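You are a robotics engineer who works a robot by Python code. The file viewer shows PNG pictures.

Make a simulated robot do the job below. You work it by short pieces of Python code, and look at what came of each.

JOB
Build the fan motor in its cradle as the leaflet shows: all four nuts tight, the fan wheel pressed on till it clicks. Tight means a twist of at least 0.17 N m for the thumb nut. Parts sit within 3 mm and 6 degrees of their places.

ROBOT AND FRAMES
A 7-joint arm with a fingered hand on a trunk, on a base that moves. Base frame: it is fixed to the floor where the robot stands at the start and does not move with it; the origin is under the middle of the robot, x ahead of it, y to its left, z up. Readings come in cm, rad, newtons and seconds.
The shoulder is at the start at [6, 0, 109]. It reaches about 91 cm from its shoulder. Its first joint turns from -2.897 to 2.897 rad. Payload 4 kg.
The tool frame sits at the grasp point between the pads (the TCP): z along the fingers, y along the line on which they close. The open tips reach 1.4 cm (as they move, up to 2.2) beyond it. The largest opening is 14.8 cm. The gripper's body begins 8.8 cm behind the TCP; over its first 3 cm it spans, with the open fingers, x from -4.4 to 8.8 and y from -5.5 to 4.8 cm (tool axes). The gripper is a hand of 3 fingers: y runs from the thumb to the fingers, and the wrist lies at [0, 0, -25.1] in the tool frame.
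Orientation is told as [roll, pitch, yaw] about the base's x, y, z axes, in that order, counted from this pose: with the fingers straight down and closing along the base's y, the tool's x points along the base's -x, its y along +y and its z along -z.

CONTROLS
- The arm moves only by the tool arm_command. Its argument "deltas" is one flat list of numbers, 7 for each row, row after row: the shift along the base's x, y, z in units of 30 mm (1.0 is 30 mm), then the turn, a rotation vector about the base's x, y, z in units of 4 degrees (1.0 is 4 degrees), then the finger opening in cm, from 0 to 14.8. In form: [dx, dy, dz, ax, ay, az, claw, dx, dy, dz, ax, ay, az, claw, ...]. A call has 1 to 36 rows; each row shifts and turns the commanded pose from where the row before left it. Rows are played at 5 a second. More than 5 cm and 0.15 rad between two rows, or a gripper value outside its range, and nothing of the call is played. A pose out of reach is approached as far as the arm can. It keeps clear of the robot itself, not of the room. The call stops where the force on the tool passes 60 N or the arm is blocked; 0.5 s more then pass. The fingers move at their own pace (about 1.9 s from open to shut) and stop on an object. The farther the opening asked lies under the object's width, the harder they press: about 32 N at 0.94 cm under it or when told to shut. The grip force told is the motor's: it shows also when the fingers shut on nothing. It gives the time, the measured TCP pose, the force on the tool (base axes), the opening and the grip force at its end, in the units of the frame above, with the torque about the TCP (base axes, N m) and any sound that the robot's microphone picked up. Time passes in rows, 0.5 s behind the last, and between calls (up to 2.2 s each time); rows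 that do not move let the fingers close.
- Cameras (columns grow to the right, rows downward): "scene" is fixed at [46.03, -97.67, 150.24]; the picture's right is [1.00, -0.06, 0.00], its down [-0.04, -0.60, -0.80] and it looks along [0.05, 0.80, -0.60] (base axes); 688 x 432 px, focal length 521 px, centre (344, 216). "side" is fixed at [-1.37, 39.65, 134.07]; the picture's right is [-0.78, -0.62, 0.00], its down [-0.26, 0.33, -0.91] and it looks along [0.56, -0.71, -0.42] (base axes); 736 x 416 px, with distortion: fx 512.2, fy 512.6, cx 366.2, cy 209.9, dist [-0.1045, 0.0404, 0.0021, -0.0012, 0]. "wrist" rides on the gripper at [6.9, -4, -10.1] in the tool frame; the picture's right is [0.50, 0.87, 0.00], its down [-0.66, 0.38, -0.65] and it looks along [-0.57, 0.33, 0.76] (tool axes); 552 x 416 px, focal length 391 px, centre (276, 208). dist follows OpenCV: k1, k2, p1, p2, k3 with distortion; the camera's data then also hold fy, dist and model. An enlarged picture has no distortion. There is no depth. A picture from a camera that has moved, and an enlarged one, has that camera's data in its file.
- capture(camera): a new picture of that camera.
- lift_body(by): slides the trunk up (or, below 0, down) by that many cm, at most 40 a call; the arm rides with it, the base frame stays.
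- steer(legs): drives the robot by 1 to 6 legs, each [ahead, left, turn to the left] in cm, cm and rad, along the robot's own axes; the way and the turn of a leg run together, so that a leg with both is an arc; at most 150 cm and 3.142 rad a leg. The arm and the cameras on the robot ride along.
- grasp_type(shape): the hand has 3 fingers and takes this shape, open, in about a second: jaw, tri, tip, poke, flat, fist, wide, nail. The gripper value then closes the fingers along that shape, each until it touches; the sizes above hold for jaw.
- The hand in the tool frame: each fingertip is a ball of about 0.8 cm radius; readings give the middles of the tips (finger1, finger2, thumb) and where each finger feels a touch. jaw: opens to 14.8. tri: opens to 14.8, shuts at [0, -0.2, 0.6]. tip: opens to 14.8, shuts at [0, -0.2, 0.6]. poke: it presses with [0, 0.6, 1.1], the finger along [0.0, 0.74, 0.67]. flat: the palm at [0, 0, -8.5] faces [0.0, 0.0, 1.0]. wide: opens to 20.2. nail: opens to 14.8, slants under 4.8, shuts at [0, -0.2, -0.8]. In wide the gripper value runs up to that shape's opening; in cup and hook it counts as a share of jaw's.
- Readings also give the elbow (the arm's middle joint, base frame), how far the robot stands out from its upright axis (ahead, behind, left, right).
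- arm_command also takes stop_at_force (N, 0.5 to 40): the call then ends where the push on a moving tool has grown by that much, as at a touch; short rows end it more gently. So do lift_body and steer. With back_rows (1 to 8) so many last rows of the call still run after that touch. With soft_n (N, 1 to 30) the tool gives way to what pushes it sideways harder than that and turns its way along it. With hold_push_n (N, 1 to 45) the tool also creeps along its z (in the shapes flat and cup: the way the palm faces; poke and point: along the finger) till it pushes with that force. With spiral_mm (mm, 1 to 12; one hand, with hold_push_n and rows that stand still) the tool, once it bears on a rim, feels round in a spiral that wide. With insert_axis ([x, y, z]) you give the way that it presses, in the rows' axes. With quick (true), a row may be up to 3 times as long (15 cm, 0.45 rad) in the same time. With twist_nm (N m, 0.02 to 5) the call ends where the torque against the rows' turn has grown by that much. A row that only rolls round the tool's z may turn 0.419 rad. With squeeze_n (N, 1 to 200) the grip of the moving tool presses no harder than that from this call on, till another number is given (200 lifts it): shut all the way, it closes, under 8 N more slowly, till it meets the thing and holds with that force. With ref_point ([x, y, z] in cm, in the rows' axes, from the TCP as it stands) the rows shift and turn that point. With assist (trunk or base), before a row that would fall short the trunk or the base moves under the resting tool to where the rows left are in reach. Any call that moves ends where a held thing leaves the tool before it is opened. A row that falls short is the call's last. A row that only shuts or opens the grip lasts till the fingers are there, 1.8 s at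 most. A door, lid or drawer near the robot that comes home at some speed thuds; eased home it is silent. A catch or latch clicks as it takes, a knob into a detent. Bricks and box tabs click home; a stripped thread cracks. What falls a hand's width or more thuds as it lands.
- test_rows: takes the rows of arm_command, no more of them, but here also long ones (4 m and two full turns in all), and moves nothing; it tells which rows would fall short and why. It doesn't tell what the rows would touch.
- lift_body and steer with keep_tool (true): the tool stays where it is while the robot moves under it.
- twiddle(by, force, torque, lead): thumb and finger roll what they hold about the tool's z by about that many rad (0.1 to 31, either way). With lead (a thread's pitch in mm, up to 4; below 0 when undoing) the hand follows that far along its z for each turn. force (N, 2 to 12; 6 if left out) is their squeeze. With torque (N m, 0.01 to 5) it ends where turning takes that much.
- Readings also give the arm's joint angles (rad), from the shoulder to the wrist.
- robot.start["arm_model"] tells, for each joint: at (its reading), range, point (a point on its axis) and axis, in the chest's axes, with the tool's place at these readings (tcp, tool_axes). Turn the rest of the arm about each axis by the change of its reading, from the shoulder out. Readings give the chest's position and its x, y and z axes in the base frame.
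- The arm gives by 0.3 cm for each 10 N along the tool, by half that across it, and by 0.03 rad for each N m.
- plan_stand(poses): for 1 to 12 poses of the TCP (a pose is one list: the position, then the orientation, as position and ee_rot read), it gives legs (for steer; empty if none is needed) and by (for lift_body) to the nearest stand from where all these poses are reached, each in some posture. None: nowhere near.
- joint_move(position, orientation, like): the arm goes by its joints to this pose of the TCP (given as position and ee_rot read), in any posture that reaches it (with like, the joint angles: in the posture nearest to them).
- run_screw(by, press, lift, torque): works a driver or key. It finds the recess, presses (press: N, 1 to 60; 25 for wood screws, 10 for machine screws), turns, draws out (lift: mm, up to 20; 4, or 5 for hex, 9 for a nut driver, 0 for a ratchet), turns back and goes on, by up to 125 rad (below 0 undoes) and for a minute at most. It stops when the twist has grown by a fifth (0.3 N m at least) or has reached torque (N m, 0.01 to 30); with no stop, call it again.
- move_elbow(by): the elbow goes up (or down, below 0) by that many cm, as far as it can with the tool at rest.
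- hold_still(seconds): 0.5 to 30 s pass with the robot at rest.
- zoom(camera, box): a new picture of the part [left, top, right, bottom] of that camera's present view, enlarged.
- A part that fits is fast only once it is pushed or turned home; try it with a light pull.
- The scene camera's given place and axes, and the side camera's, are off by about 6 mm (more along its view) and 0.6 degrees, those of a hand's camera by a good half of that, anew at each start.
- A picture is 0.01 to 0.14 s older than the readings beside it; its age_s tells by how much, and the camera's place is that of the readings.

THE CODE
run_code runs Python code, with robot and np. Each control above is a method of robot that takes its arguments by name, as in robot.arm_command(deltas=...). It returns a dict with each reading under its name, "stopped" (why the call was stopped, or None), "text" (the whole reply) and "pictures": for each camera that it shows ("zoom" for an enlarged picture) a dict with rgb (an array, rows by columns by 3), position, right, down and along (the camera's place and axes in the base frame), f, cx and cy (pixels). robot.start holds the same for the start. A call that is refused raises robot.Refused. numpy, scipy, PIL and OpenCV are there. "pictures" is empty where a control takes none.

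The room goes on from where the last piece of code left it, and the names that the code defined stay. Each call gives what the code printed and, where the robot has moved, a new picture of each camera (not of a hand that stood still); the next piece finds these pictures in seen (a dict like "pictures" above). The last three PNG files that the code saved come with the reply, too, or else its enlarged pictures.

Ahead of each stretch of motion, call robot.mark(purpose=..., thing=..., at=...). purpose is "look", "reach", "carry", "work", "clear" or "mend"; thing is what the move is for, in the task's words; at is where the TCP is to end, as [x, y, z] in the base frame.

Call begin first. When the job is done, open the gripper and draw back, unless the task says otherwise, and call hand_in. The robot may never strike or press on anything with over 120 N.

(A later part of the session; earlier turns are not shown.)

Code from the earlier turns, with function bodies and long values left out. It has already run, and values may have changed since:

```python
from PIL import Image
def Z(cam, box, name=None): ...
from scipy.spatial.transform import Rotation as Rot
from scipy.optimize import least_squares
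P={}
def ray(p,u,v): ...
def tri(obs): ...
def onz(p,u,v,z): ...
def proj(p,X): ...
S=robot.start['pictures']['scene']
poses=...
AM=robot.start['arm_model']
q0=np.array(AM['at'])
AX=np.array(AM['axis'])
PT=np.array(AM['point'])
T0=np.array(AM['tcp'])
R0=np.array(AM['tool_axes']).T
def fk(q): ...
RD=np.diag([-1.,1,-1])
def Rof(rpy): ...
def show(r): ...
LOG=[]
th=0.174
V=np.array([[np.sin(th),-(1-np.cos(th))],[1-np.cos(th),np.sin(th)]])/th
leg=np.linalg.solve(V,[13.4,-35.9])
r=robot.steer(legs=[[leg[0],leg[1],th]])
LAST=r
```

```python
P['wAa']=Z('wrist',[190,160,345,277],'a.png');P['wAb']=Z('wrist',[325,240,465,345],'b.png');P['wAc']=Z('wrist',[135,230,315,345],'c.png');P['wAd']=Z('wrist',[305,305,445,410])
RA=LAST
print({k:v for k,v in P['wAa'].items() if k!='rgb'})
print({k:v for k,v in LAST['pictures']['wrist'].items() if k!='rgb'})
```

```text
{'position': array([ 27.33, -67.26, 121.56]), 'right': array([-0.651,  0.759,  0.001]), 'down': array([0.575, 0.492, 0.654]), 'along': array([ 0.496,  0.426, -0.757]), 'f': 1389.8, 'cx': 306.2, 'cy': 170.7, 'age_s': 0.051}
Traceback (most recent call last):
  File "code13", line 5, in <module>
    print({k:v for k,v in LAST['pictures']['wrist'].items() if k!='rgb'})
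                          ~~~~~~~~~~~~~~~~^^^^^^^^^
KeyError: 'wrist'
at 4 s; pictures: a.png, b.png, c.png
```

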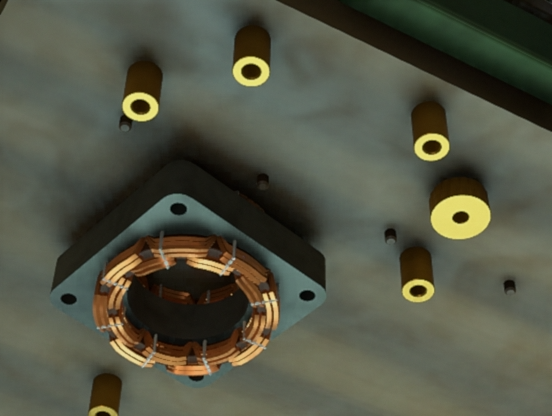

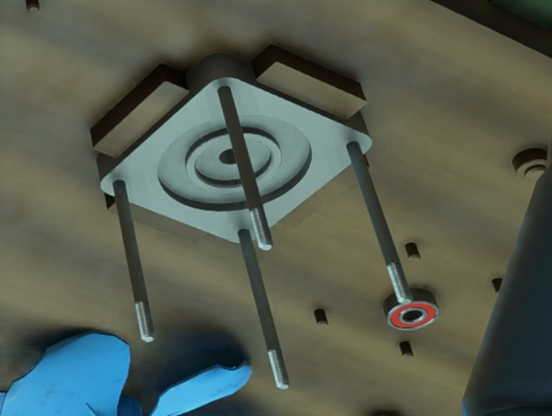

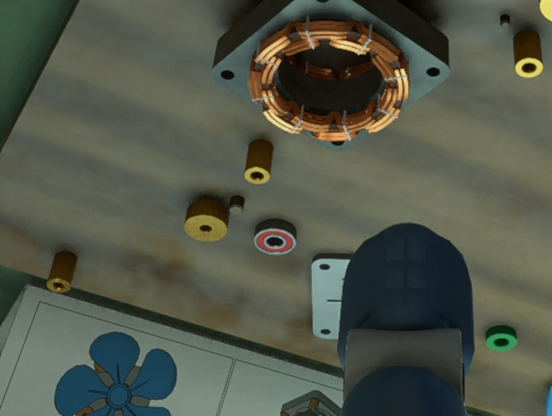

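```python
OBS=[]
def ob(pk,**pts):
    for n,(u,v) in pts.items(): OBS.append((pk,n,float(u),float(v)))
ob('s3',tA=(184,58),tB=(378,30),tC=(434,153),tD=(231,184),hole=(302,283))
ob('d1',tA=(383,150),tB=(221,110),tC=(311,39),tD=(467,75),hole=(347,273))
ob('s1',brg1=(448,309),nut1=(622,79),nut2=(616,173),sp1=(231,101),sp2=(421,61))
ob('d3',brg1=(667,172),nut1=(294,240),nut2=(434,180),sp1=(571,361),sp2=(392,316),rotor=(153,28))
ob('s2',rotor=(286,31),nut1=(144,258),nut2=(137,352))
ob('s4',nut3=(166,78),sp3=(261,41),sp4=(113,149),sp5=(169,317),sp6=(287,364),st1=(336,102),st2=(520,104),st3=(542,256),st4=(346,255))
ob('d2',nut3=(516,319),sp3=(418,290),sp4=(616,288),sp5=(677,212),sp6=(623,171),sp7=(201,148),nut4=(81,126),brg2=(30,178),st1=(427,215),st2=(297,168),st4=(529,162))
ob('s5',sp7=(107,246),nut4=(275,232),brg2=(222,156),sp8=(583,299))
ob('d4',sp8=(508,67),green=(292,334),lid=(402,232),lh1=(315,293),lh2=(474,294),lh3=(489,225),lh4=(338,225),brg2=(553,194),nut4=(599,148),sp7=(712,166))
ob('s6',green=(371,242),lid=(440,333),lh1=(427,288),lh2=(345,345),lh3=(448,418),lh4=(531,356),fan=(283,58))
ob('d5',fan=(327,160))
ob('w0',tA=(310,314),tD=(113,274),tC=(92,384),hole=(241,184))
ob('w0a',sp4=(102,105),nut3=(216,180),sp3=(226,269))
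ob('w0b',sp1=(432,267),sp2=(375,375))
ob('w0c',lh2=(222,112),lh3=(79,125),lh1=(283,197),lh4=(149,208),lid=(173,186),green=(369,198))
ob('w1',nut2=(417,244),sp2=(533,177))
ob('wAa',sp6=(140,107),sp5=(251,71),sp4=(432,146),nut3=(460,217),sp3=(418,290),st4=(178,209),st3=(68,299),st1=(307,296))
ob('wAb',tD=(265,246),tC=(147,338),tB=(282,386),tA=(405,301),brg1=(413,316))
ob('wAc',sp7=(257,175),nut4=(205,228),brg2=(275,241),sp8=(58,285),green=(502,342),lh3=(325,267),lh4=(326,332))
def camof(pk):
    pos=np.array(P[pk]['position'])
    if np.linalg.norm(pos-[46.03,-97.67,150.24])<0.1: return 'scene'
    if np.linalg.norm(pos-[-1.37,39.65,134.07])<0.1: return 'side'
    return 'wrist'
def Rc(p):
    M=np.array([p['right'],p['down'],p['along']]).T;U,_,Vt=np.linalg.svd(M);return U@Vt
CAL={c:np.zeros(6) for c in('scene','side','wrist')};VN={}
def vkey(p): return tuple(np.round(p['position'],2))
def corr(p,cal=None,vn=None):
    pos=np.array(p['position'],float)
    c='scene' if np.linalg.norm(pos-[46.03,-97.67,150.24])<0.1 else 'side' if np.linalg.norm(pos-[-1.37,39.65,134.07])<0.1 else 'wrist'
    k=(cal or CAL)[c];R=Rc(p);pos=pos+R@k[:3];R=R@Rot.from_rotvec(k[3:]).as_matrix()
    n=(vn if vn is not None else VN).get(vkey(p))
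    if n is not None: pos=pos+n[:3];R=Rot.from_rotvec(n[3:]).as_matrix()@R
    q=dict(p);q.update(position=pos,right=R[:,0],down=R[:,1],along=R[:,2]);return q
X={};EXTRA=[]
LEVEL=[['tA','tB','tC','tD'],['nut1','nut2','nut3','nut4'],['brg1','brg2'],['lh1','lh2','lh3','lh4'],['st1','st2','st3','st4']]
def BA(verbose=True):
    global CAL,VN
    names=sorted({o[1] for o in OBS});views=sorted({vkey(P[o[0]]) for o in OBS if camof(o[0])=='wrist'})
    for n in names:
        if n not in X: X[n]=tri([(corr(P[o[0]]),o[2],o[3]) for o in OBS if o[1]==n])[0]
    pks=sorted({o[0] for o in OBS})
    x0=np.concatenate([CAL[c] for c in('scene','side','wrist')]+[VN.get(v,np.zeros(6)) for v in views]+[X[n] for n in names])
    def un(x):
        cal={c:x[6*i:6*i+6] for i,c in enumerate(('scene','side','wrist'))}
        vn={v:x[18+6*i:24+6*i] for i,v in enumerate(views)};k=18+6*len(views)
        return cal,vn,{n:x[k+3*i:k+3*i+3] for i,n in enumerate(names)}
    def res(x):
        cal,vn,XX=un(x);pc={k:corr(P[k],cal,vn) for k in pks};r=[]
        for k,n,u,v in OBS: r.append((proj(pc[k],XX[n])-[u,v])/1.0)
        for c,s in(('scene',1),('side',1),('wrist',.55)): r.append(cal[c]/np.array([.5]*3+[.009]*3)/s)
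        for v in views: r.append(vn[v]/np.array([.04]*3+[.0012]*3))
        for g in LEVEL:
            z=np.array([XX[n][2] for n in g if n in XX]);r.append((z-z.mean())/0.01)
        for f in EXTRA: r.append(np.atleast_1d(f(cal,vn,XX)))
        return np.concatenate(r)
    s=least_squares(res,x0,loss='soft_l1',f_scale=2.0,x_scale='jac')
    cal,vn,XX=un(s.x);CAL=cal;VN=vn;X.update(XX)
    C=np.linalg.inv(s.jac.T@s.jac);sd=un(np.sqrt(np.diag(C)))
    e=s.fun[:2*len(OBS)].reshape(-1,2);print('rms',np.sqrt((e**2).mean()))
    for o,ee in zip(OBS,e):
        if np.linalg.norm(ee)>2.5: print('  big',o,ee)
    for c in CAL: print(c,CAL[c][:3],np.degrees(CAL[c][3:]),'sd',sd[0][c][:3],np.degrees(sd[0][c][3:]))
    if verbose:
        for v in views: print(v,VN[v][:3],VN[v][3:]*1000)
        for n in names: print(n,X[n],sd[2][n])
BA()
```

```text
rms 8.195629152057668
  big ('w1', 'nut2', 417.0, 244.0) [-107.808  -46.676]
scene [-0.199  0.334  0.05 ] [ 0.331 -0.297 -0.488] sd [0.272 0.259 0.273] [0.073 0.132 0.107]
side [-0.099  0.119  0.539] [ 0.055 -0.057  0.008] sd [0.289 0.252 0.327] [0.067 0.136 0.083]
wrist [ 0.102  0.106 -0.151] [0.122 0.06  0.082] sd [0.227 0.23  0.233] [0.105 0.097 0.104]
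(np.float64(7.87), np.float64(-32.92), np.float64(121.59)) [-0.005  0.006 -0.006] [ 0.04   0.554 -0.154]
(np.float64(27.33), np.float64(-67.26), np.float64(121.56)) [ 0.004 -0.003  0.01 ] [ 0.057 -0.384  0.131]
brg1 [ 53.881 -10.103  84.09 ] [0.235 0.224 0.263]
brg2 [ 71.458 -39.928  84.088] [0.246 0.218 0.264]
fan [ 68.105 -13.407  87.615] [0.245 0.225 0.262]
green [ 70.894 -24.481  84.011] [0.246 0.219 0.267]
hole [ 51.978 -24.59   84.214] [0.229 0.213 0.26 ]
lh1 [ 73.017 -27.717  83.804] [0.249 0.22  0.266]
lh2 [ 68.091 -31.506  83.804] [0.242 0.217 0.266]
lh3 [ 71.861 -36.416  83.808] [0.246 0.218 0.266]
lh4 [ 76.787 -32.614  83.804] [0.254 0.221 0.266]
lid [ 72.434 -32.069  84.978] [0.248 0.219 0.266]
nut1 [61.683  3.563 84.729] [0.249 0.238 0.261]
nut2 [60.668 -2.757 84.728] [0.243 0.232 0.261]
nut3 [ 49.463 -40.714  84.727] [0.227 0.213 0.26 ]
nut4 [ 72.091 -43.69   84.73 ] [0.247 0.219 0.261]
rotor [66.761  5.173 93.678] [0.249 0.241 0.257]
sp1 [46.507  1.942 85.202] [0.237 0.23  0.26 ]
sp2 [53.933  4.439 85.188] [0.242 0.234 0.262]
sp3 [ 52.861 -39.62   85.202] [0.229 0.213 0.258]
sp4 [ 47.493 -44.114  85.191] [0.228 0.215 0.257]
sp5 [ 49.002 -50.837  85.198] [0.23  0.217 0.26 ]
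sp6 [ 52.526 -52.724  85.209] [0.232 0.218 0.261]
sp7 [ 66.503 -44.38   85.185] [0.24  0.217 0.263]
sp8 [ 80.568 -47.12   85.192] [0.261 0.224 0.269]
st1 [ 55.049 -43.247  86.121] [0.23  0.215 0.258]
st2 [ 61.229 -43.623  86.119] [0.235 0.217 0.259]
st3 [ 60.862 -49.803  86.121] [0.236 0.217 0.259]
st4 [ 54.681 -49.449  86.121] [0.231 0.216 0.259]
tA [ 48.376 -22.097  91.38 ] [0.224 0.211 0.251]
tB [ 54.468 -20.957  91.378] [0.227 0.215 0.251]
tC [ 55.601 -27.04   91.378] [0.226 0.212 0.251]
tD [ 49.52  -28.188  91.379] [0.223 0.211 0.251]
at 4 s; pictures: none, as the robot has not moved
```

```python
OBS=[(a,'nut1' if (a,b)==('w1','nut2') else b,c,d) for a,b,c,d in OBS]
X['cup']=np.array([70.1,0,84.]);ob('s2',cup=(374,318));ob('d3',cup=(256,146))
BA(False);print(X['cup'],X['rotor'])
CMD={'p':np.array(LAST['position'],float),'R':Rof(LAST['ee_rot']),'op':14.8}
def smooth(wps,rad):
    wps=[np.array(w,float) for w in wps];pts=[wps[0]]
    for i in range(1,len(wps)-1):
        a,b,c=wps[i-1:i+2];la=np.linalg.norm(b-a);lc=np.linalg.norm(c-b)
        if la<1e-6 or lc<1e-6: continue
        rr=rad[i-1] if hasattr(rad,'__len__') else rad
        ra=min(rr,la*(0.7 if i==1 else 0.5));rc=min(rr,lc*(0.7 if i==len(wps)-2 else 0.5))
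        p0=b+(a-b)/la*ra;p2=b+(c-b)/lc*rc
        for t in np.linspace(0,1,15): pts.append((1-t)**2*p0+2*t*(1-t)*b+t*t*p2)
    pts.append(wps[-1]);return np.array(pts)
def plan(wps,R=None,op=None,v=4.0,acc=1.0,rad=5,rwin=(0,1),owin=(0,0.01),nmin=1,w=0.13):
    pts=smooth([CMD['p']]+list(wps),rad);s=np.r_[0,np.cumsum(np.linalg.norm(np.diff(pts,axis=0),axis=1))];L=s[-1]
    R1=CMD['R'] if R is None else R;rv=Rot.from_matrix(R1@CMD['R'].T).as_rotvec();op1=CMD['op'] if op is None else op
    n=nmin
    while True:
        k=np.arange(n);st=np.minimum(v,np.minimum(acc*(k+0.6),acc*(n-k-0.4)))
        fr=np.r_[0,np.cumsum(st)/st.sum()]
        rf=np.clip((fr-rwin[0])/(rwin[1]-rwin[0]),0,1)
        if st.sum()>=L and np.diff(rf).max()*np.linalg.norm(rv)<=w: break
        n+=1
    pp=np.stack([np.interp(fr*L,s,pts[:,i]) for i in range(3)],1) if L>1e-9 else np.repeat(pts[:1],n+1,0)
    of=np.clip((fr-owin[0])/(owin[1]-owin[0]),0,1)
    return [list(np.r_[(pp[i+1]-pp[i])/3,rv*(rf[i+1]-rf[i])/np.radians(4),CMD['op']+(op1-CMD['op'])*of[i+1]]) for i in range(n)]
def flat(rows): return [float(x) for r in rows for x in r]
def still(n,op=None): return [[0,0,0,0,0,0,CMD['op'] if op is None else op]]*n
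def apply(rows):
    for r in rows:
        CMD['p']=CMD['p']+3*np.array(r[:3]);CMD['R']=Rot.from_rotvec(np.array(r[3:6])*np.radians(4)).as_matrix()@CMD['R'];CMD['op']=r[6]
def sync(r=None):
    r=r or LAST;CMD['p']=np.array(r['position'],float);CMD['R']=Rof(r['ee_rot'])
def run(rows,quiet=False,**kw):
    global LAST
    r=robot.arm_command(deltas=flat(rows),**kw);LAST=r;LOG.append(r);apply(rows)
    if not quiet:
        print('\n'.join(l for l in r['text'].split('\n') if not l.startswith(('chest','stands','trunk','elbow','shape','robot x'))))
    print('  meas-cmd',np.array(r['position'])-CMD['p'],Rot.from_matrix(Rof(r['ee_rot'])@CMD['R'].T).as_rotvec(),'stopped:',r['stopped'])
    if r['stopped']: sync(r)
    return r
def Ry(deg): return Rof([0,0,np.radians(deg)])
rows=plan([[70.1-3,-5,99],[70.1,0,89]],R=Ry(40.6),op=3.9,v=4.5,rad=8,rwin=(0,.8),owin=(0,.5))
print(len(rows));print(robot.test_rows(deltas=flat(rows))['text'])
```

```text
rms 0.41491579920555505
scene [-0.15   0.251 -0.007] [ 0.269 -0.298 -0.435] sd [0.27  0.256 0.272] [0.071 0.131 0.107]
side [-0.101  0.124  0.594] [ 0.051 -0.067  0.067] sd [0.287 0.25  0.33 ] [0.067 0.135 0.081]
wrist [ 0.107  0.082 -0.141] [0.094 0.037 0.121] sd [0.228 0.227 0.232] [0.104 0.097 0.103]
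[70.115 -0.13  84.038] [66.831  5.13  93.652]
22
every row is in reach
fingertips at the last pose, as now bent (base frame): [[62.1, -1.5, 88.3], [72.9, 7.8, 88.4], [75.5, -6.2, 88.3]]
at 4 s; pictures: scene, wrist, side
```

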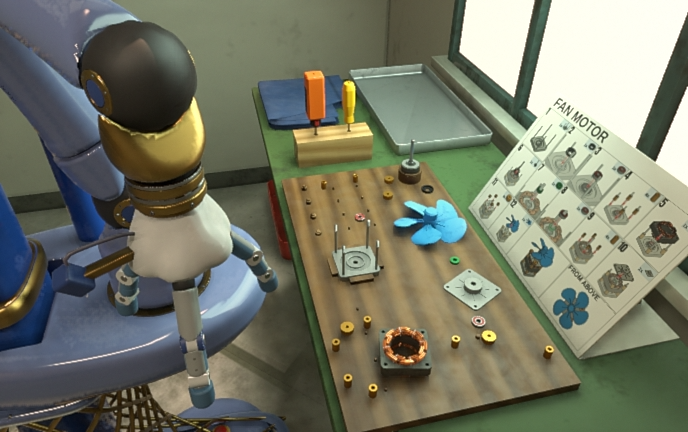

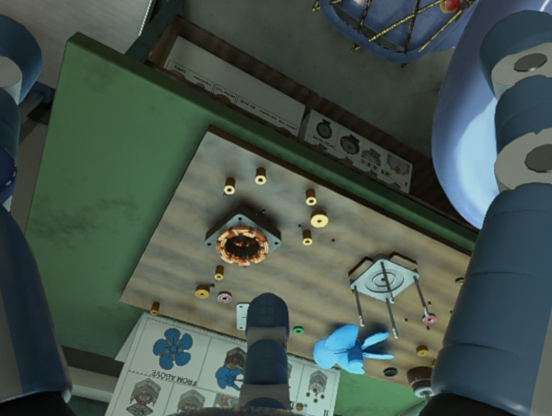

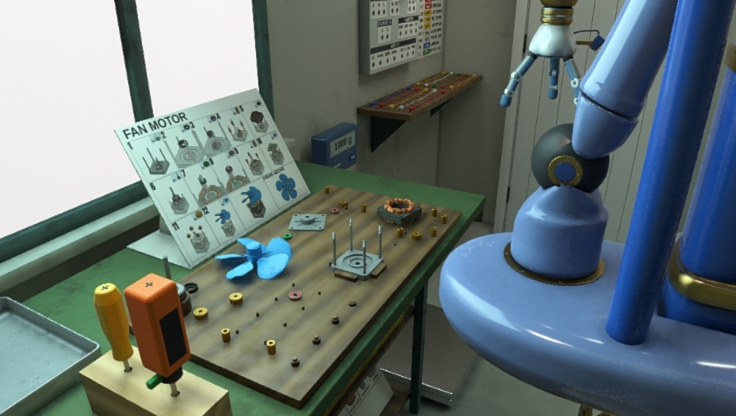

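```python
robot.mark(purpose='reach',thing='bearing cup',at=[70.1,-0.1,89])
rows=plan([[67.1,-5,99],[70.1,-0.1,89]],R=Ry(40.6),op=3.9,v=4.5,rad=8,rwin=(0,.8),owin=(0,.5))
r=run(rows)
def ZA(cam,pt,half=None,name=None):
    # enlarged picture about a world point
    base=corr(CUR[cam]);u,v=proj(base,pt);W,H={'scene':(688,432),'side':(736,416),'wrist':(552,416)}[cam]
    if cam=='side':
        x=(u-base['cx'])/base['f'];y=(v-base['cy'])/base['f'];r2=x*x+y*y;k=1-0.1045*r2+0.0404*r2*r2;u=base['cx']+x*k*base['f'];v=base['cy']+y*k*base['f']
    hw=half or W/12;hh=hw*H/W;u=np.clip(u,hw,W-hw);v=np.clip(v,hh,H-hh)
    return Z(cam,[int(round(u-hw)),int(round(v-hh)),int(round(u+hw)),int(round(v+hh))],name)
CUR=dict(r['pictures'])
P['wBa']=ZA('wrist',X['cup'],90,'a.png');ZA('scene',[70,0,92],75,'b.png');ZA('side',[70,0,92],100,'c.png');P['wB']=CUR['wrist']
```

```text
t: 8.5
position: [70.19, -0.09, 88.97]
ee_rot: [0.002, -0.002, 0.709]
force: [0.3, -0.4, -0.5]
ft_torque: [-0.03, 0.02, 0.01]
opening: 3.71
gripper_force: 0.1
fingertips: [[2.33, 1.35, -0.78], [-2.41, 1.31, -0.72], [-0.03, -2.64, -0.7]]
joint angles: [-0.492, 1.023, -0.155, 0.963, 0.147, 1.162, -1.742]
joints allow a turn about the tool's z of: [5.061, -1.396]
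  meas-cmd [ 0.09  0.01 -0.03] [ 0.003 -0.     0.   ] stopped: None
Traceback (most recent call last):
  File "code16", line 13, in <module>
    P['wBa']=ZA('wrist',X['cup'],90,'a.png');ZA('scene',[70,0,92],75,'b.png');ZA('side',[70,0,92],100,'c.png');P['wB']=CUR['wrist']
             ~~^^^^^^^^^^^^^^^^^^^^^^^^^^^^^
  File "code16", line 7, in ZA
    base=corr(CUR[cam]);u,v=proj(base,pt);W,H={'scene':(688,432),'side':(736,416),'wrist':(552,416)}[cam]
              ~~~^^^^^
KeyError: 'wrist'
at 8 s; pictures: scene, wrist, side
```

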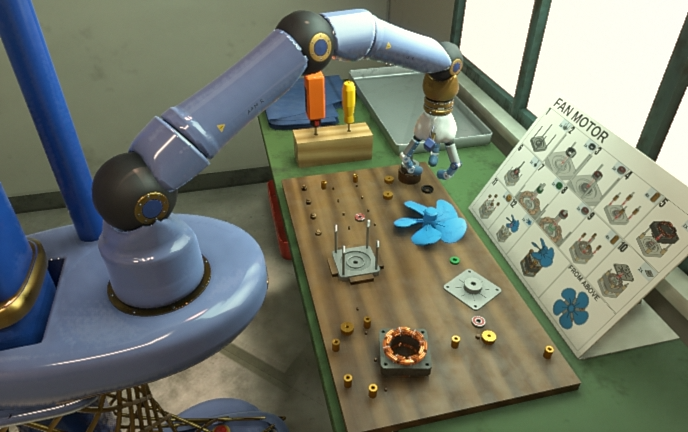

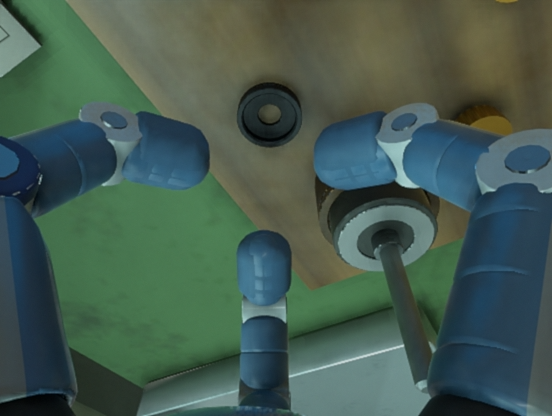

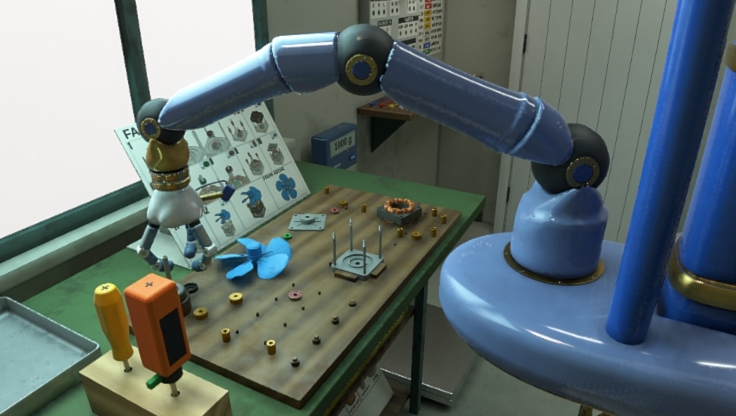

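```python
CUR={}
def cap(cam='wrist'):
    CUR[cam]=robot.capture(camera=cam)['pictures'][cam];return CUR[cam]
CUR['scene']=seen['scene'];CUR['side']=seen['side'];CUR['wrist']=seen['wrist']
P['wBa']=ZA('wrist',X['cup'],60,'a.png');P['hBs']=ZA('scene',[70,0,92],75,'b.png');P['hBd']=ZA('side',[70,0,92],100,'c.png');P['wB']=CUR['wrist']
RB=LAST
print(proj(corr(P['wBa']),X['cup']),proj(corr(P['wB']),X['rotor']),P['wBa']['f'])
P['wBb']=Z('wrist',[320,300,470,413])
```

```text
[276.353 208.09 ] [433.468 384.058] 1798.1
at 8 s; pictures: a.png, b.png, c.png
```

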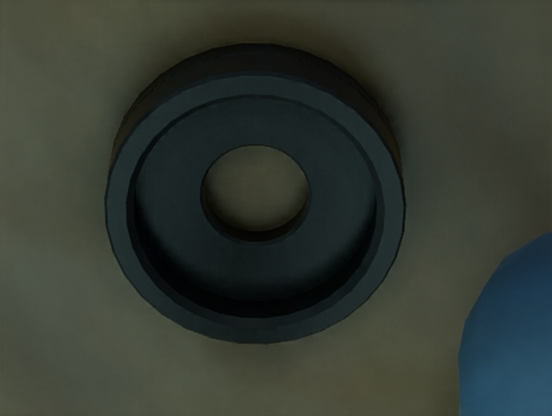

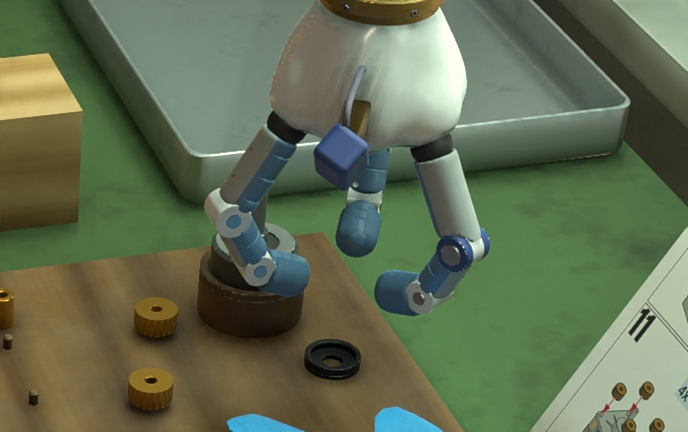

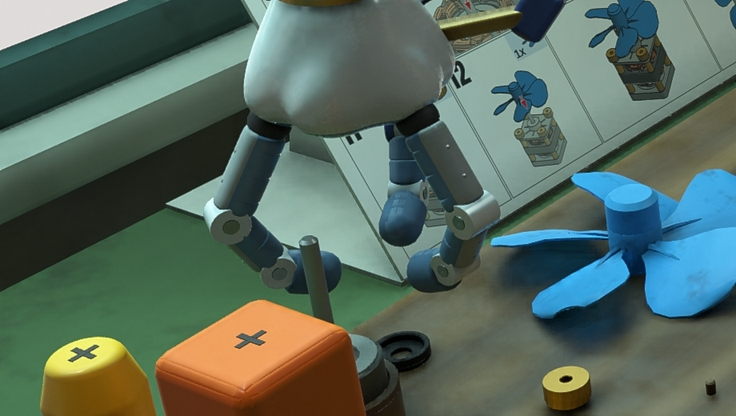

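```python
for rr,p in((robot.start,P['w0']),(RA,P['wAa']),(RB,P['wBa'])):
    Rt=Rof(rr['ee_rot']);print(Rt.T@(p['position']-np.array(rr['position'])), (Rt.T@Rc(p)).T.ravel())
Image.fromarray(P['wBb']['rgb']).save('a.png')
P['wBc']=Z('wrist',[70,85,460,330],'b.png')
P['wBd']=Z('wrist',[205,220,325,310],'c.png')
```

```text
[  6.804  -4.093 -10.07 ] [ 0.499  0.867 -0.001 -0.656  0.377 -0.654 -0.566  0.327  0.757]
[ 6.826 -3.925 -9.982] [ 0.5    0.866 -0.001 -0.654  0.377 -0.655 -0.567  0.328  0.755]
[  6.942  -3.995 -10.022] [ 0.499  0.867 -0.001 -0.656  0.377 -0.654 -0.567  0.327  0.757]
at 8 s; pictures: a.png, b.png, c.png
```

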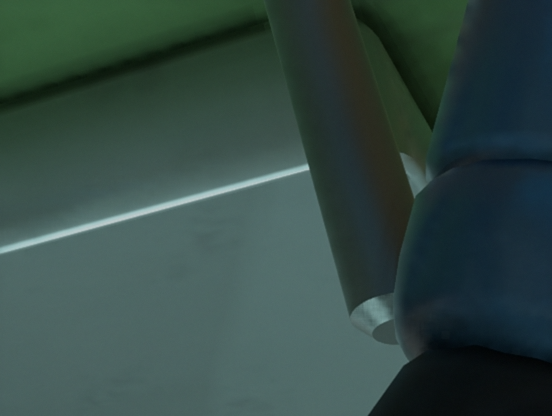

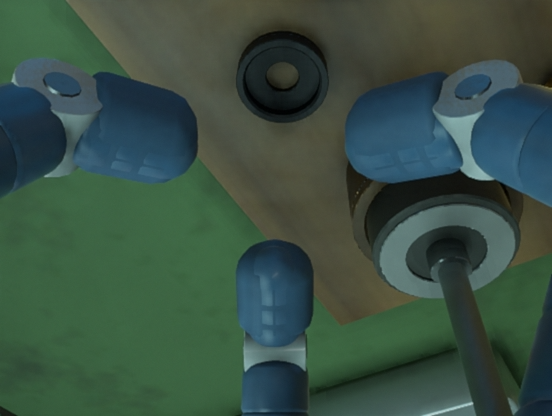

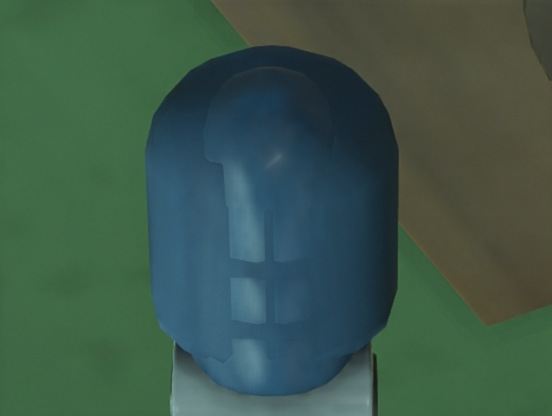

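```python
MN=np.array([6.88,-3.98,-10.06]);RM=Rc(dict(right=[0.5,0.866,0],down=[-0.655,0.378,-0.654],along=[-0.5665,0.327,0.7565]))
TV={}   # view key -> tool pose estimate
def reg(r,p):
    Rt=Rof(r['ee_rot']);R2=Rc(p)@RM.T;R=Rot.from_matrix(np.array([Rt,R2])).mean().as_matrix()
    tp=(np.array(r['position'])+np.array(p['position'])-R@MN)/2;TV[vkey(p)]=(tp,R);return tp,R
reg(robot.start,P['w0']);reg(RA,P['wAa']);reg(RB,P['wBa'])
def tpose(k,vn=None):
    tp,R=TV[k];n=(vn if vn is not None else VN).get(k)
    if n is not None: tp=tp+n[:3];R=Rot.from_rotvec(n[3:]).as_matrix()@R
    return tp,R
def corr(p,cal=None,vn=None):
    pos=np.array(p['position'],float)
    c='scene' if np.linalg.norm(pos-[46.03,-97.67,150.24])<0.1 else 'side' if np.linalg.norm(pos-[-1.37,39.65,134.07])<0.1 else 'wrist'
    k=(cal or CAL)[c]
    if c=='wrist':
        tp,Rt=tpose(vkey(p),vn);pos=tp+Rt@MN;R=Rt@RM
    else: R=Rc(p)
    pos=pos+R@k[:3];R=R@Rot.from_rotvec(k[3:]).as_matrix()
    q=dict(p);q.update(position=pos,right=R[:,0],down=R[:,1],along=R[:,2]);return q
AZ={'f1':np.radians(30),'f2':np.radians(150),'th':np.radians(270)}
def hub(f,s,rzh):
    a=AZ[f];return np.array([rzh[0]*np.cos(a)-s*rzh[2]*np.sin(a),rzh[0]*np.sin(a)+s*rzh[2]*np.cos(a),rzh[1]])
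kB=vkey(P['wBa'])
HOBS=[('wBc',kB,'th',1,'Bd',62,84),('wBc',kB,'f1',-1,'Bd',473,88),('wB',kB,'f1',-1,'Bm',526,159),
 ('hBs',kB,'f1',-1,'Bd',260,272),('hBs',kB,'f1',-1,'Bm',233,222),('hBs',kB,'th',1,'Bd',418,299),('hBs',kB,'th',1,'Bm',452,256),
 ('hBd',kB,'f1',1,'Bd',443,271),('hBd',kB,'f1',1,'Bm',459,220),('hBd',kB,'f2',-1,'Bd',279,272),('hBd',kB,'f2',-1,'Bm',231,227)]
X['Bd']=np.array([4.6,-1.1,0.9]);X['Bm']=np.array([6.3,-4.2,1.0])
def hres(cal,vn,XX):
    r=[]
    for pk,k,f,s,n,u,v in HOBS:
        tp,R=tpose(k,vn);ss=0.6 if P[pk]['f']<500 else 1.5
        r.append((proj(corr(P[pk],cal,vn),tp+R@hub(f,s,XX[n]))-[u,v])/ss)
    return np.concatenate(r)
def BA(verbose=True):
    global CAL,VN
    names=sorted({o[1] for o in OBS}|{o[4] for o in HOBS});views=sorted({vkey(P[o[0]]) for o in OBS if camof(o[0])=='wrist'}|{o[1] for o in HOBS})
    for n in names:
        if n not in X: X[n]=tri([(corr(P[o[0]]),o[2],o[3]) for o in OBS if o[1]==n])[0]
    pks=sorted({o[0] for o in OBS})
    x0=np.concatenate([CAL[c] for c in('scene','side','wrist')]+[VN.get(v,np.zeros(6)) for v in views]+[X[n] for n in names])
    def un(x):
        cal={c:x[6*i:6*i+6] for i,c in enumerate(('scene','side','wrist'))}
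        vn={v:x[18+6*i:24+6*i] for i,v in enumerate(views)};k=18+6*len(views)
        return cal,vn,{n:x[k+3*i:k+3*i+3] for i,n in enumerate(names)}
    sig=[max(0.8,0.012*P[k]['f']/np.linalg.norm(X[n]-P[k]['position'])) for k,n,u,v in OBS]
    def res(x):
        cal,vn,XX=un(x);pc={k:corr(P[k],cal,vn) for k in pks};r=[]
        for (k,n,u,v),sg in zip(OBS,sig): r.append((proj(pc[k],XX[n])-[u,v])/sg)
        for c,s in(('scene',1),('side',1),('wrist',.55)): r.append(cal[c]/np.array([.5]*3+[.009]*3)/s)
        for v in views: r.append(vn[v]/np.array([.04]*3+[.001]*3))
        for g in LEVEL:
            z=np.array([XX[n][2] for n in g if n in XX]);r.append((z-z.mean())/0.01)
        for f in EXTRA: r.append(np.atleast_1d(f(cal,vn,XX)))
        return np.concatenate(r)
    s=least_squares(res,x0,loss='soft_l1',f_scale=2.0,x_scale='jac')
    cal,vn,XX=un(s.x);CAL=cal;VN=vn;X.update(XX)
    C=np.linalg.inv(s.jac.T@s.jac);sd=un(np.sqrt(np.diag(C)))
    e=s.fun[:2*len(OBS)].reshape(-1,2);print('rms',np.sqrt((e**2).mean()))
    for o,ee in zip(OBS,e):
        if np.linalg.norm(ee)>2.5: print('  big',o,ee)
    for c in CAL: print(c,CAL[c][:3],np.degrees(CAL[c][3:]),'sd',sd[0][c][:3],np.degrees(sd[0][c][3:]))
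    if verbose:
        for v in views: print(np.array(v),VN[v][:3],VN[v][3:]*1000)
        for n in names: print(n,X[n],sd[2][n])
EXTRA=[hres];VN={}
LEVEL.append(['sp%d'%i for i in range(1,9)])
ob('wBa',cup=(255,207));ob('wBb',rotor=(393,333));ob('hBd',rotor=(309,241));ob('hBs',nut1=(156,308),nut2=(151,380),cup=(333,353))
BA();print(hres(CAL,VN,X))
```

```text
rms 0.6326867233785941
  big ('s2', 'rotor', 286.0, 31.0) [ 1.603 -2.592]
  big ('d2', 'nut4', 81.0, 126.0) [-0.736  3.012]
  big ('d3', 'cup', 256.0, 146.0) [-0.134 -2.814]
  big ('hBs', 'cup', 333.0, 353.0) [-1.432  2.265]
scene [-0.521  0.036  0.129] [ 0.235 -0.179 -0.362] sd [0.13  0.202 0.169] [0.057 0.071 0.058]
side [-0.25   0.208  0.448] [0.086 0.049 0.151] sd [0.146 0.217 0.137] [0.043 0.086 0.041]
wrist [ 0.483  0.069 -0.128] [ 0.038 -0.108  0.173] sd [0.024 0.153 0.173] [0.06  0.06  0.066]
[  7.87 -32.92 121.59] [ 0.01  -0.041  0.007] [ 0.341  0.767 -1.307]
[ 27.33 -67.26 121.56] [-0.005  0.022  0.036] [ 0.64  -0.009  0.007]
[67.52 -7.67 98.97] [-0.004  0.015 -0.042] [ 0.072 -0.712  0.534]
Bd [ 4.783 -1.238  0.865] [0.032 0.235 0.06 ]
Bm [ 6.344 -4.225  0.928] [0.034 0.231 0.054]
brg1 [53.797 -9.992 84.159] [0.046 0.052 0.233]
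brg2 [ 71.289 -39.837  84.157] [0.059 0.058 0.233]
cup [69.978 -0.106 84.161] [0.047 0.057 0.239]
fan [ 68.01  -13.341  87.685] [0.054 0.056 0.233]
green [ 70.765 -24.398  84.094] [0.054 0.053 0.234]
hole [ 51.85  -24.438  84.276] [0.045 0.046 0.232]
lh1 [ 72.883 -27.642  83.885] [0.056 0.056 0.234]
lh2 [ 67.944 -31.408  83.885] [0.055 0.054 0.234]
lh3 [ 71.699 -36.33   83.89 ] [0.059 0.057 0.234]
lh4 [ 76.638 -32.547  83.887] [0.062 0.059 0.234]
lid [ 72.288 -31.989  85.058] [0.062 0.057 0.234]
nut1 [61.637  3.617 84.782] [0.049 0.053 0.233]
nut2 [60.604 -2.747 84.778] [0.046 0.053 0.232]
nut3 [ 49.291 -40.539  84.78 ] [0.049 0.049 0.232]
nut4 [ 71.914 -43.593  84.785] [0.063 0.06  0.233]
rotor [66.748  5.235 93.781] [0.048 0.058 0.229]
sp1 [46.458  2.079 85.256] [0.05  0.051 0.232]
sp2 [53.886  4.55  85.256] [0.051 0.051 0.232]
sp3 [ 52.693 -39.458  85.256] [0.049 0.049 0.232]
sp4 [ 47.306 -43.93   85.252] [0.05  0.05  0.232]
sp5 [ 48.8   -50.652  85.254] [0.054 0.054 0.232]
sp6 [ 52.322 -52.547  85.256] [0.057 0.056 0.232]
sp7 [ 66.32  -44.265  85.254] [0.058 0.057 0.232]
sp8 [ 80.383 -47.051  85.256] [0.074 0.067 0.232]
st1 [ 54.87  -43.088  86.179] [0.052 0.053 0.232]
st2 [ 61.05  -43.487  86.176] [0.056 0.059 0.232]
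st3 [ 60.668 -49.658  86.178] [0.061 0.059 0.232]
st4 [ 54.484 -49.283  86.178] [0.056 0.056 0.232]
tA [ 48.252 -21.93   91.436] [0.043 0.044 0.23 ]
tB [ 54.348 -20.823  91.436] [0.043 0.049 0.23 ]
tC [ 55.464 -26.894  91.435] [0.044 0.046 0.23 ]
tD [ 49.379 -28.018  91.434] [0.043 0.045 0.23 ]
[-1.564  2.242 -0.505 -1.389  0.401  0.314  0.016  0.509  0.615  0.665 -0.704 -1.46  -0.341 -0.401  0.096  0.326 -0.03   2.401  1.319  1.803  1.738
  0.573]
at 8 s; pictures: none, as the robot has not moved
```

```python
OFF=tpose(kB)[0]-CMD['p'];print(OFF)
def down(dz,step,op=None):
    n=max(1,int(round(abs(dz)/step)));return [[0,0,-dz/n/3,0,0,0,CMD['op'] if op is None else op]]*n
robot.mark(purpose='reach',thing='bearing cup',at=[69.98,-0.11,83.5])
rows=plan([np.array([69.98,-0.11,87.5])-OFF,np.array([69.98,-0.11,84.3])-OFF],v=0.5,acc=0.4,rad=1)+down(1.3,0.1)
r=run(rows,stop_at_force=2.5)
def look():
    p=cap('wrist');tp,R=reg(LAST,p);return tp,R
tp,R=look();print(tp)
ZA('wrist',X['cup'],110,'a.png');ZA('scene',X['cup'],None,'b.png');
```

```text
[ 0.068 -0.001 -0.092]
t: 12.8
position: [69.93, 0.1, 83.78]
ee_rot: [0.002, -0.004, 0.709]
force: [0.1, -0.3, 0.6]
ft_torque: [-0.01, 0.01, 0.0]
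opening: 3.87
gripper_force: 0.1
fingertips: [[2.33, 1.35, -0.78], [-2.34, 1.37, -0.81], [-0.03, -2.64, -0.7]]
touch: [[1.97, 1.12, 0.01], -, [0.01, -2.82, -0.05]]
joint angles: [-0.49, 1.093, -0.14, 0.99, 0.143, 1.065, -1.738]
joints allow a turn about the tool's z of: [5.061, -1.571]
stopped in row 19: the force on the tool changed by as much as was asked; the commanded pose now lies on the row's line, as far along as the tool got
  meas-cmd [0.018 0.209 0.688] [ 0.004 -0.002  0.   ] stopped: stopped in row 19: the force on the tool changed by as much as was asked; the commanded pose now lies on the row's line, as far along as the tool got
[69.943  0.113 83.775]
at 13 s; pictures: scene, wrist, side, a.png, b.png
```

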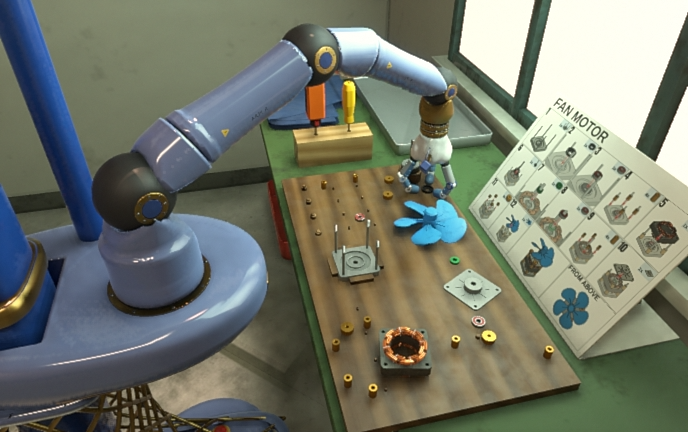

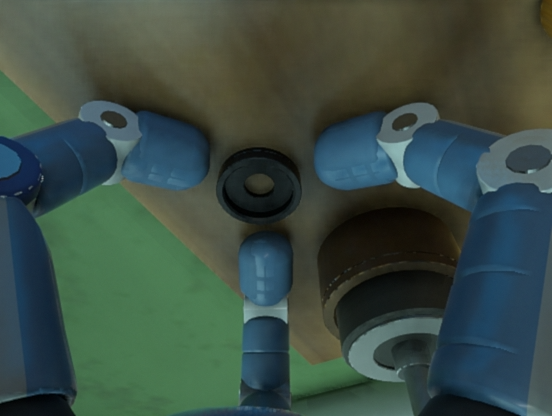

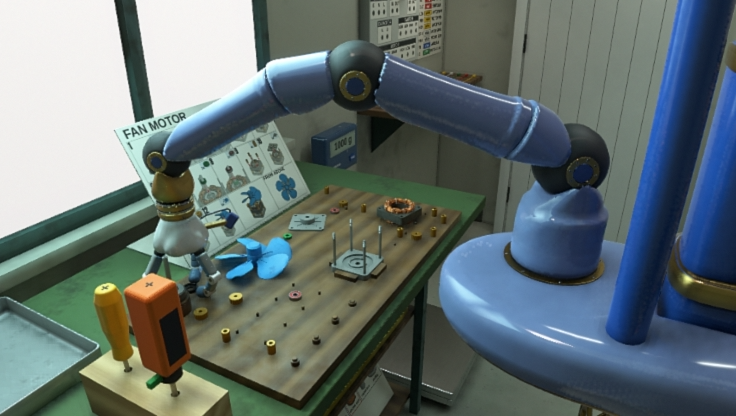

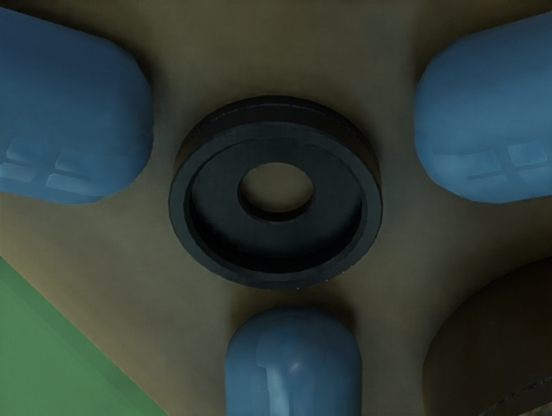

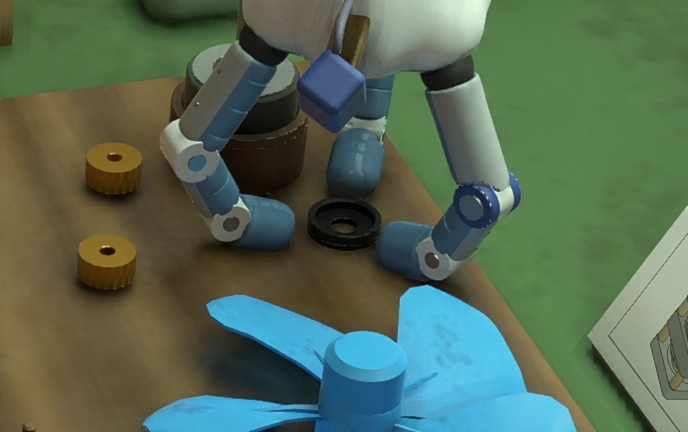

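```python
P['wCa']=ZA('wrist',X['cup'],110);kC=vkey(P['wCa'])
P['wCb']=Z('wrist',[70,85,460,330]);P['hCs']=ZA('scene',X['cup'],None)
robot.mark(purpose='reach',thing='bearing cup',at=[69.98,-0.05,83.78])
r=run(still(4,0.0),squeeze_n=5,hold_push_n=2)
tp,R=look();print(tp);P['wDa']=ZA('wrist',X['cup'],70,'a.png');ZA('scene',X['cup'],None,'b.png');
```

```text
t: 14.6
position: [69.89, -0.0, 83.65]
ee_rot: [0.002, -0.004, 0.709]
force: [-0.2, -0.7, 3.1]
mean force: [-0.09, 0.12, 1.22]
ft_torque: [0.02, -0.03, -0.03]
opening: 2.52
gripper_force: 5.7
fingertips: [[1.69, 1.03, -0.89], [-1.72, 0.97, -0.85], [-0.02, -2.1, -0.89]]
touch: [[1.3, 0.71, -0.81], [-1.17, 0.7, -0.73], [0.0, -1.61, -0.72]]
joint angles: [-0.489, 1.093, -0.14, 0.993, 0.143, 1.061, -1.74]
joints allow a turn about the tool's z of: [5.061, -1.571]
  meas-cmd [-0.04 -0.1  -0.13] [0. 0. 0.] stopped: None
[69.899 -0.002 83.714]
at 15 s; pictures: scene, wrist, side, a.png, b.png
```

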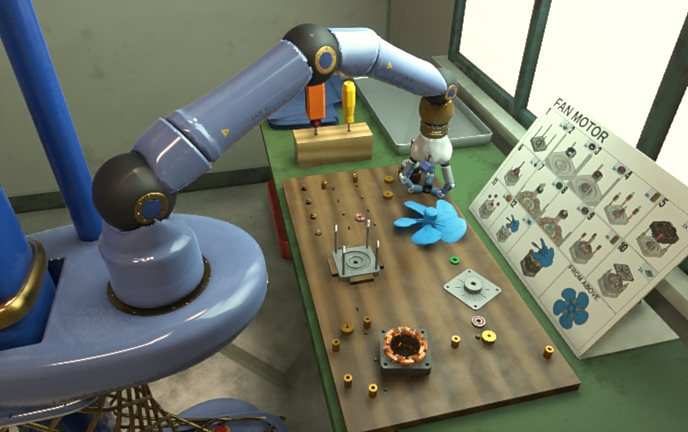

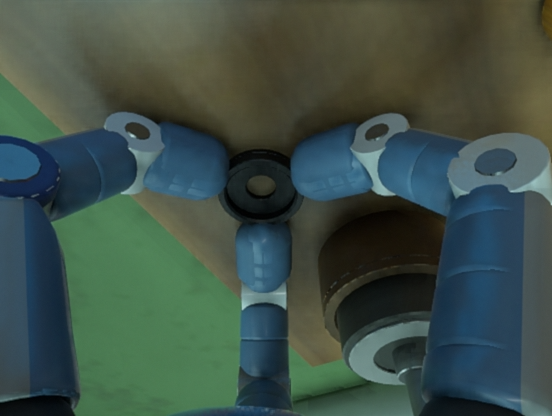

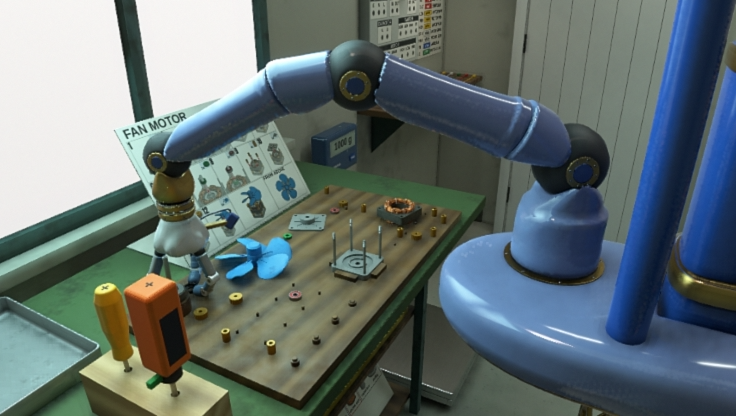

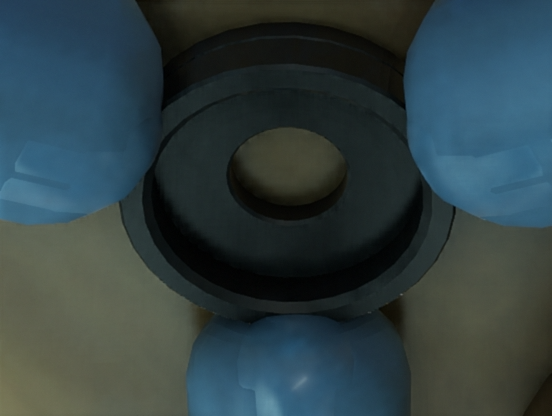

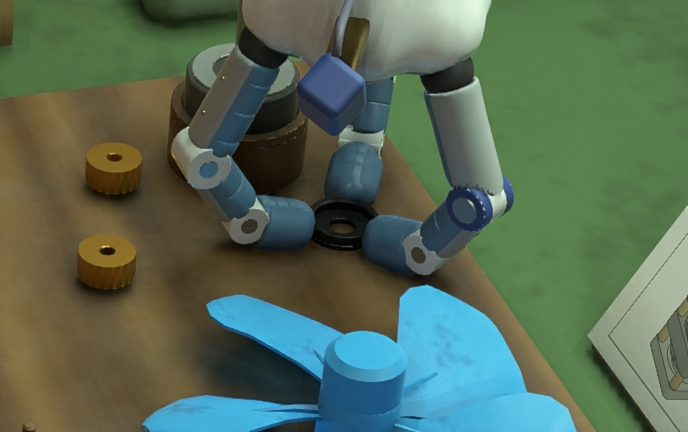

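```python
sync();CMD['R']=Ry(40.6)
MC=np.mean([X[k] for k in('tA','tB','tC','tD')],0);print(MC)
robot.mark(purpose='carry',thing='bearing cup',at=[MC[0],MC[1],93])
p0=CMD['p'].copy()
rows=plan([p0+[0,0,7],[60,-14,96.5],[MC[0],MC[1],96],[MC[0],MC[1],93]],v=3.5,acc=0.6,rad=[5,6,2])
r=run(rows)
tp,R=look();print(tp)
P['wEa']=ZA('wrist',[MC[0],MC[1],84.6],90,'a.png');P['wEb']=ZA('wrist',tp+[0,0,.4],70,'b.png');P['hEs']=ZA('scene',[MC[0],MC[1],90],None,'c.png');P['wE']=CUR['wrist']
```

```text
[ 51.861 -24.416  91.435]
t: 18.5
position: [51.76, -24.38, 92.9]
ee_rot: [0.002, -0.004, 0.709]
force: [-0.3, -0.1, -0.1]
ft_torque: [-0.01, -0.03, 0.03]
opening: 2.56
gripper_force: 5.0
fingertips: [[1.64, 0.86, -0.77], [-1.72, 0.97, -0.85], [-0.02, -2.1, -0.89]]
touch: [[1.19, 0.57, -0.81], [-1.2, 0.6, -0.55], [-0.08, -1.5, -0.74]]
joint angles: [-0.335, 0.232, -0.213, 2.243, 0.082, 0.672, -2.033]
joints allow a turn about the tool's z of: [5.934, -1.047]
  meas-cmd [-0.101  0.036 -0.1  ] [ 0.004 -0.002  0.   ] stopped: None
[ 51.783 -24.33   92.912]
at 18 s; pictures: scene, wrist, side, a.png, b.png, c.png
```

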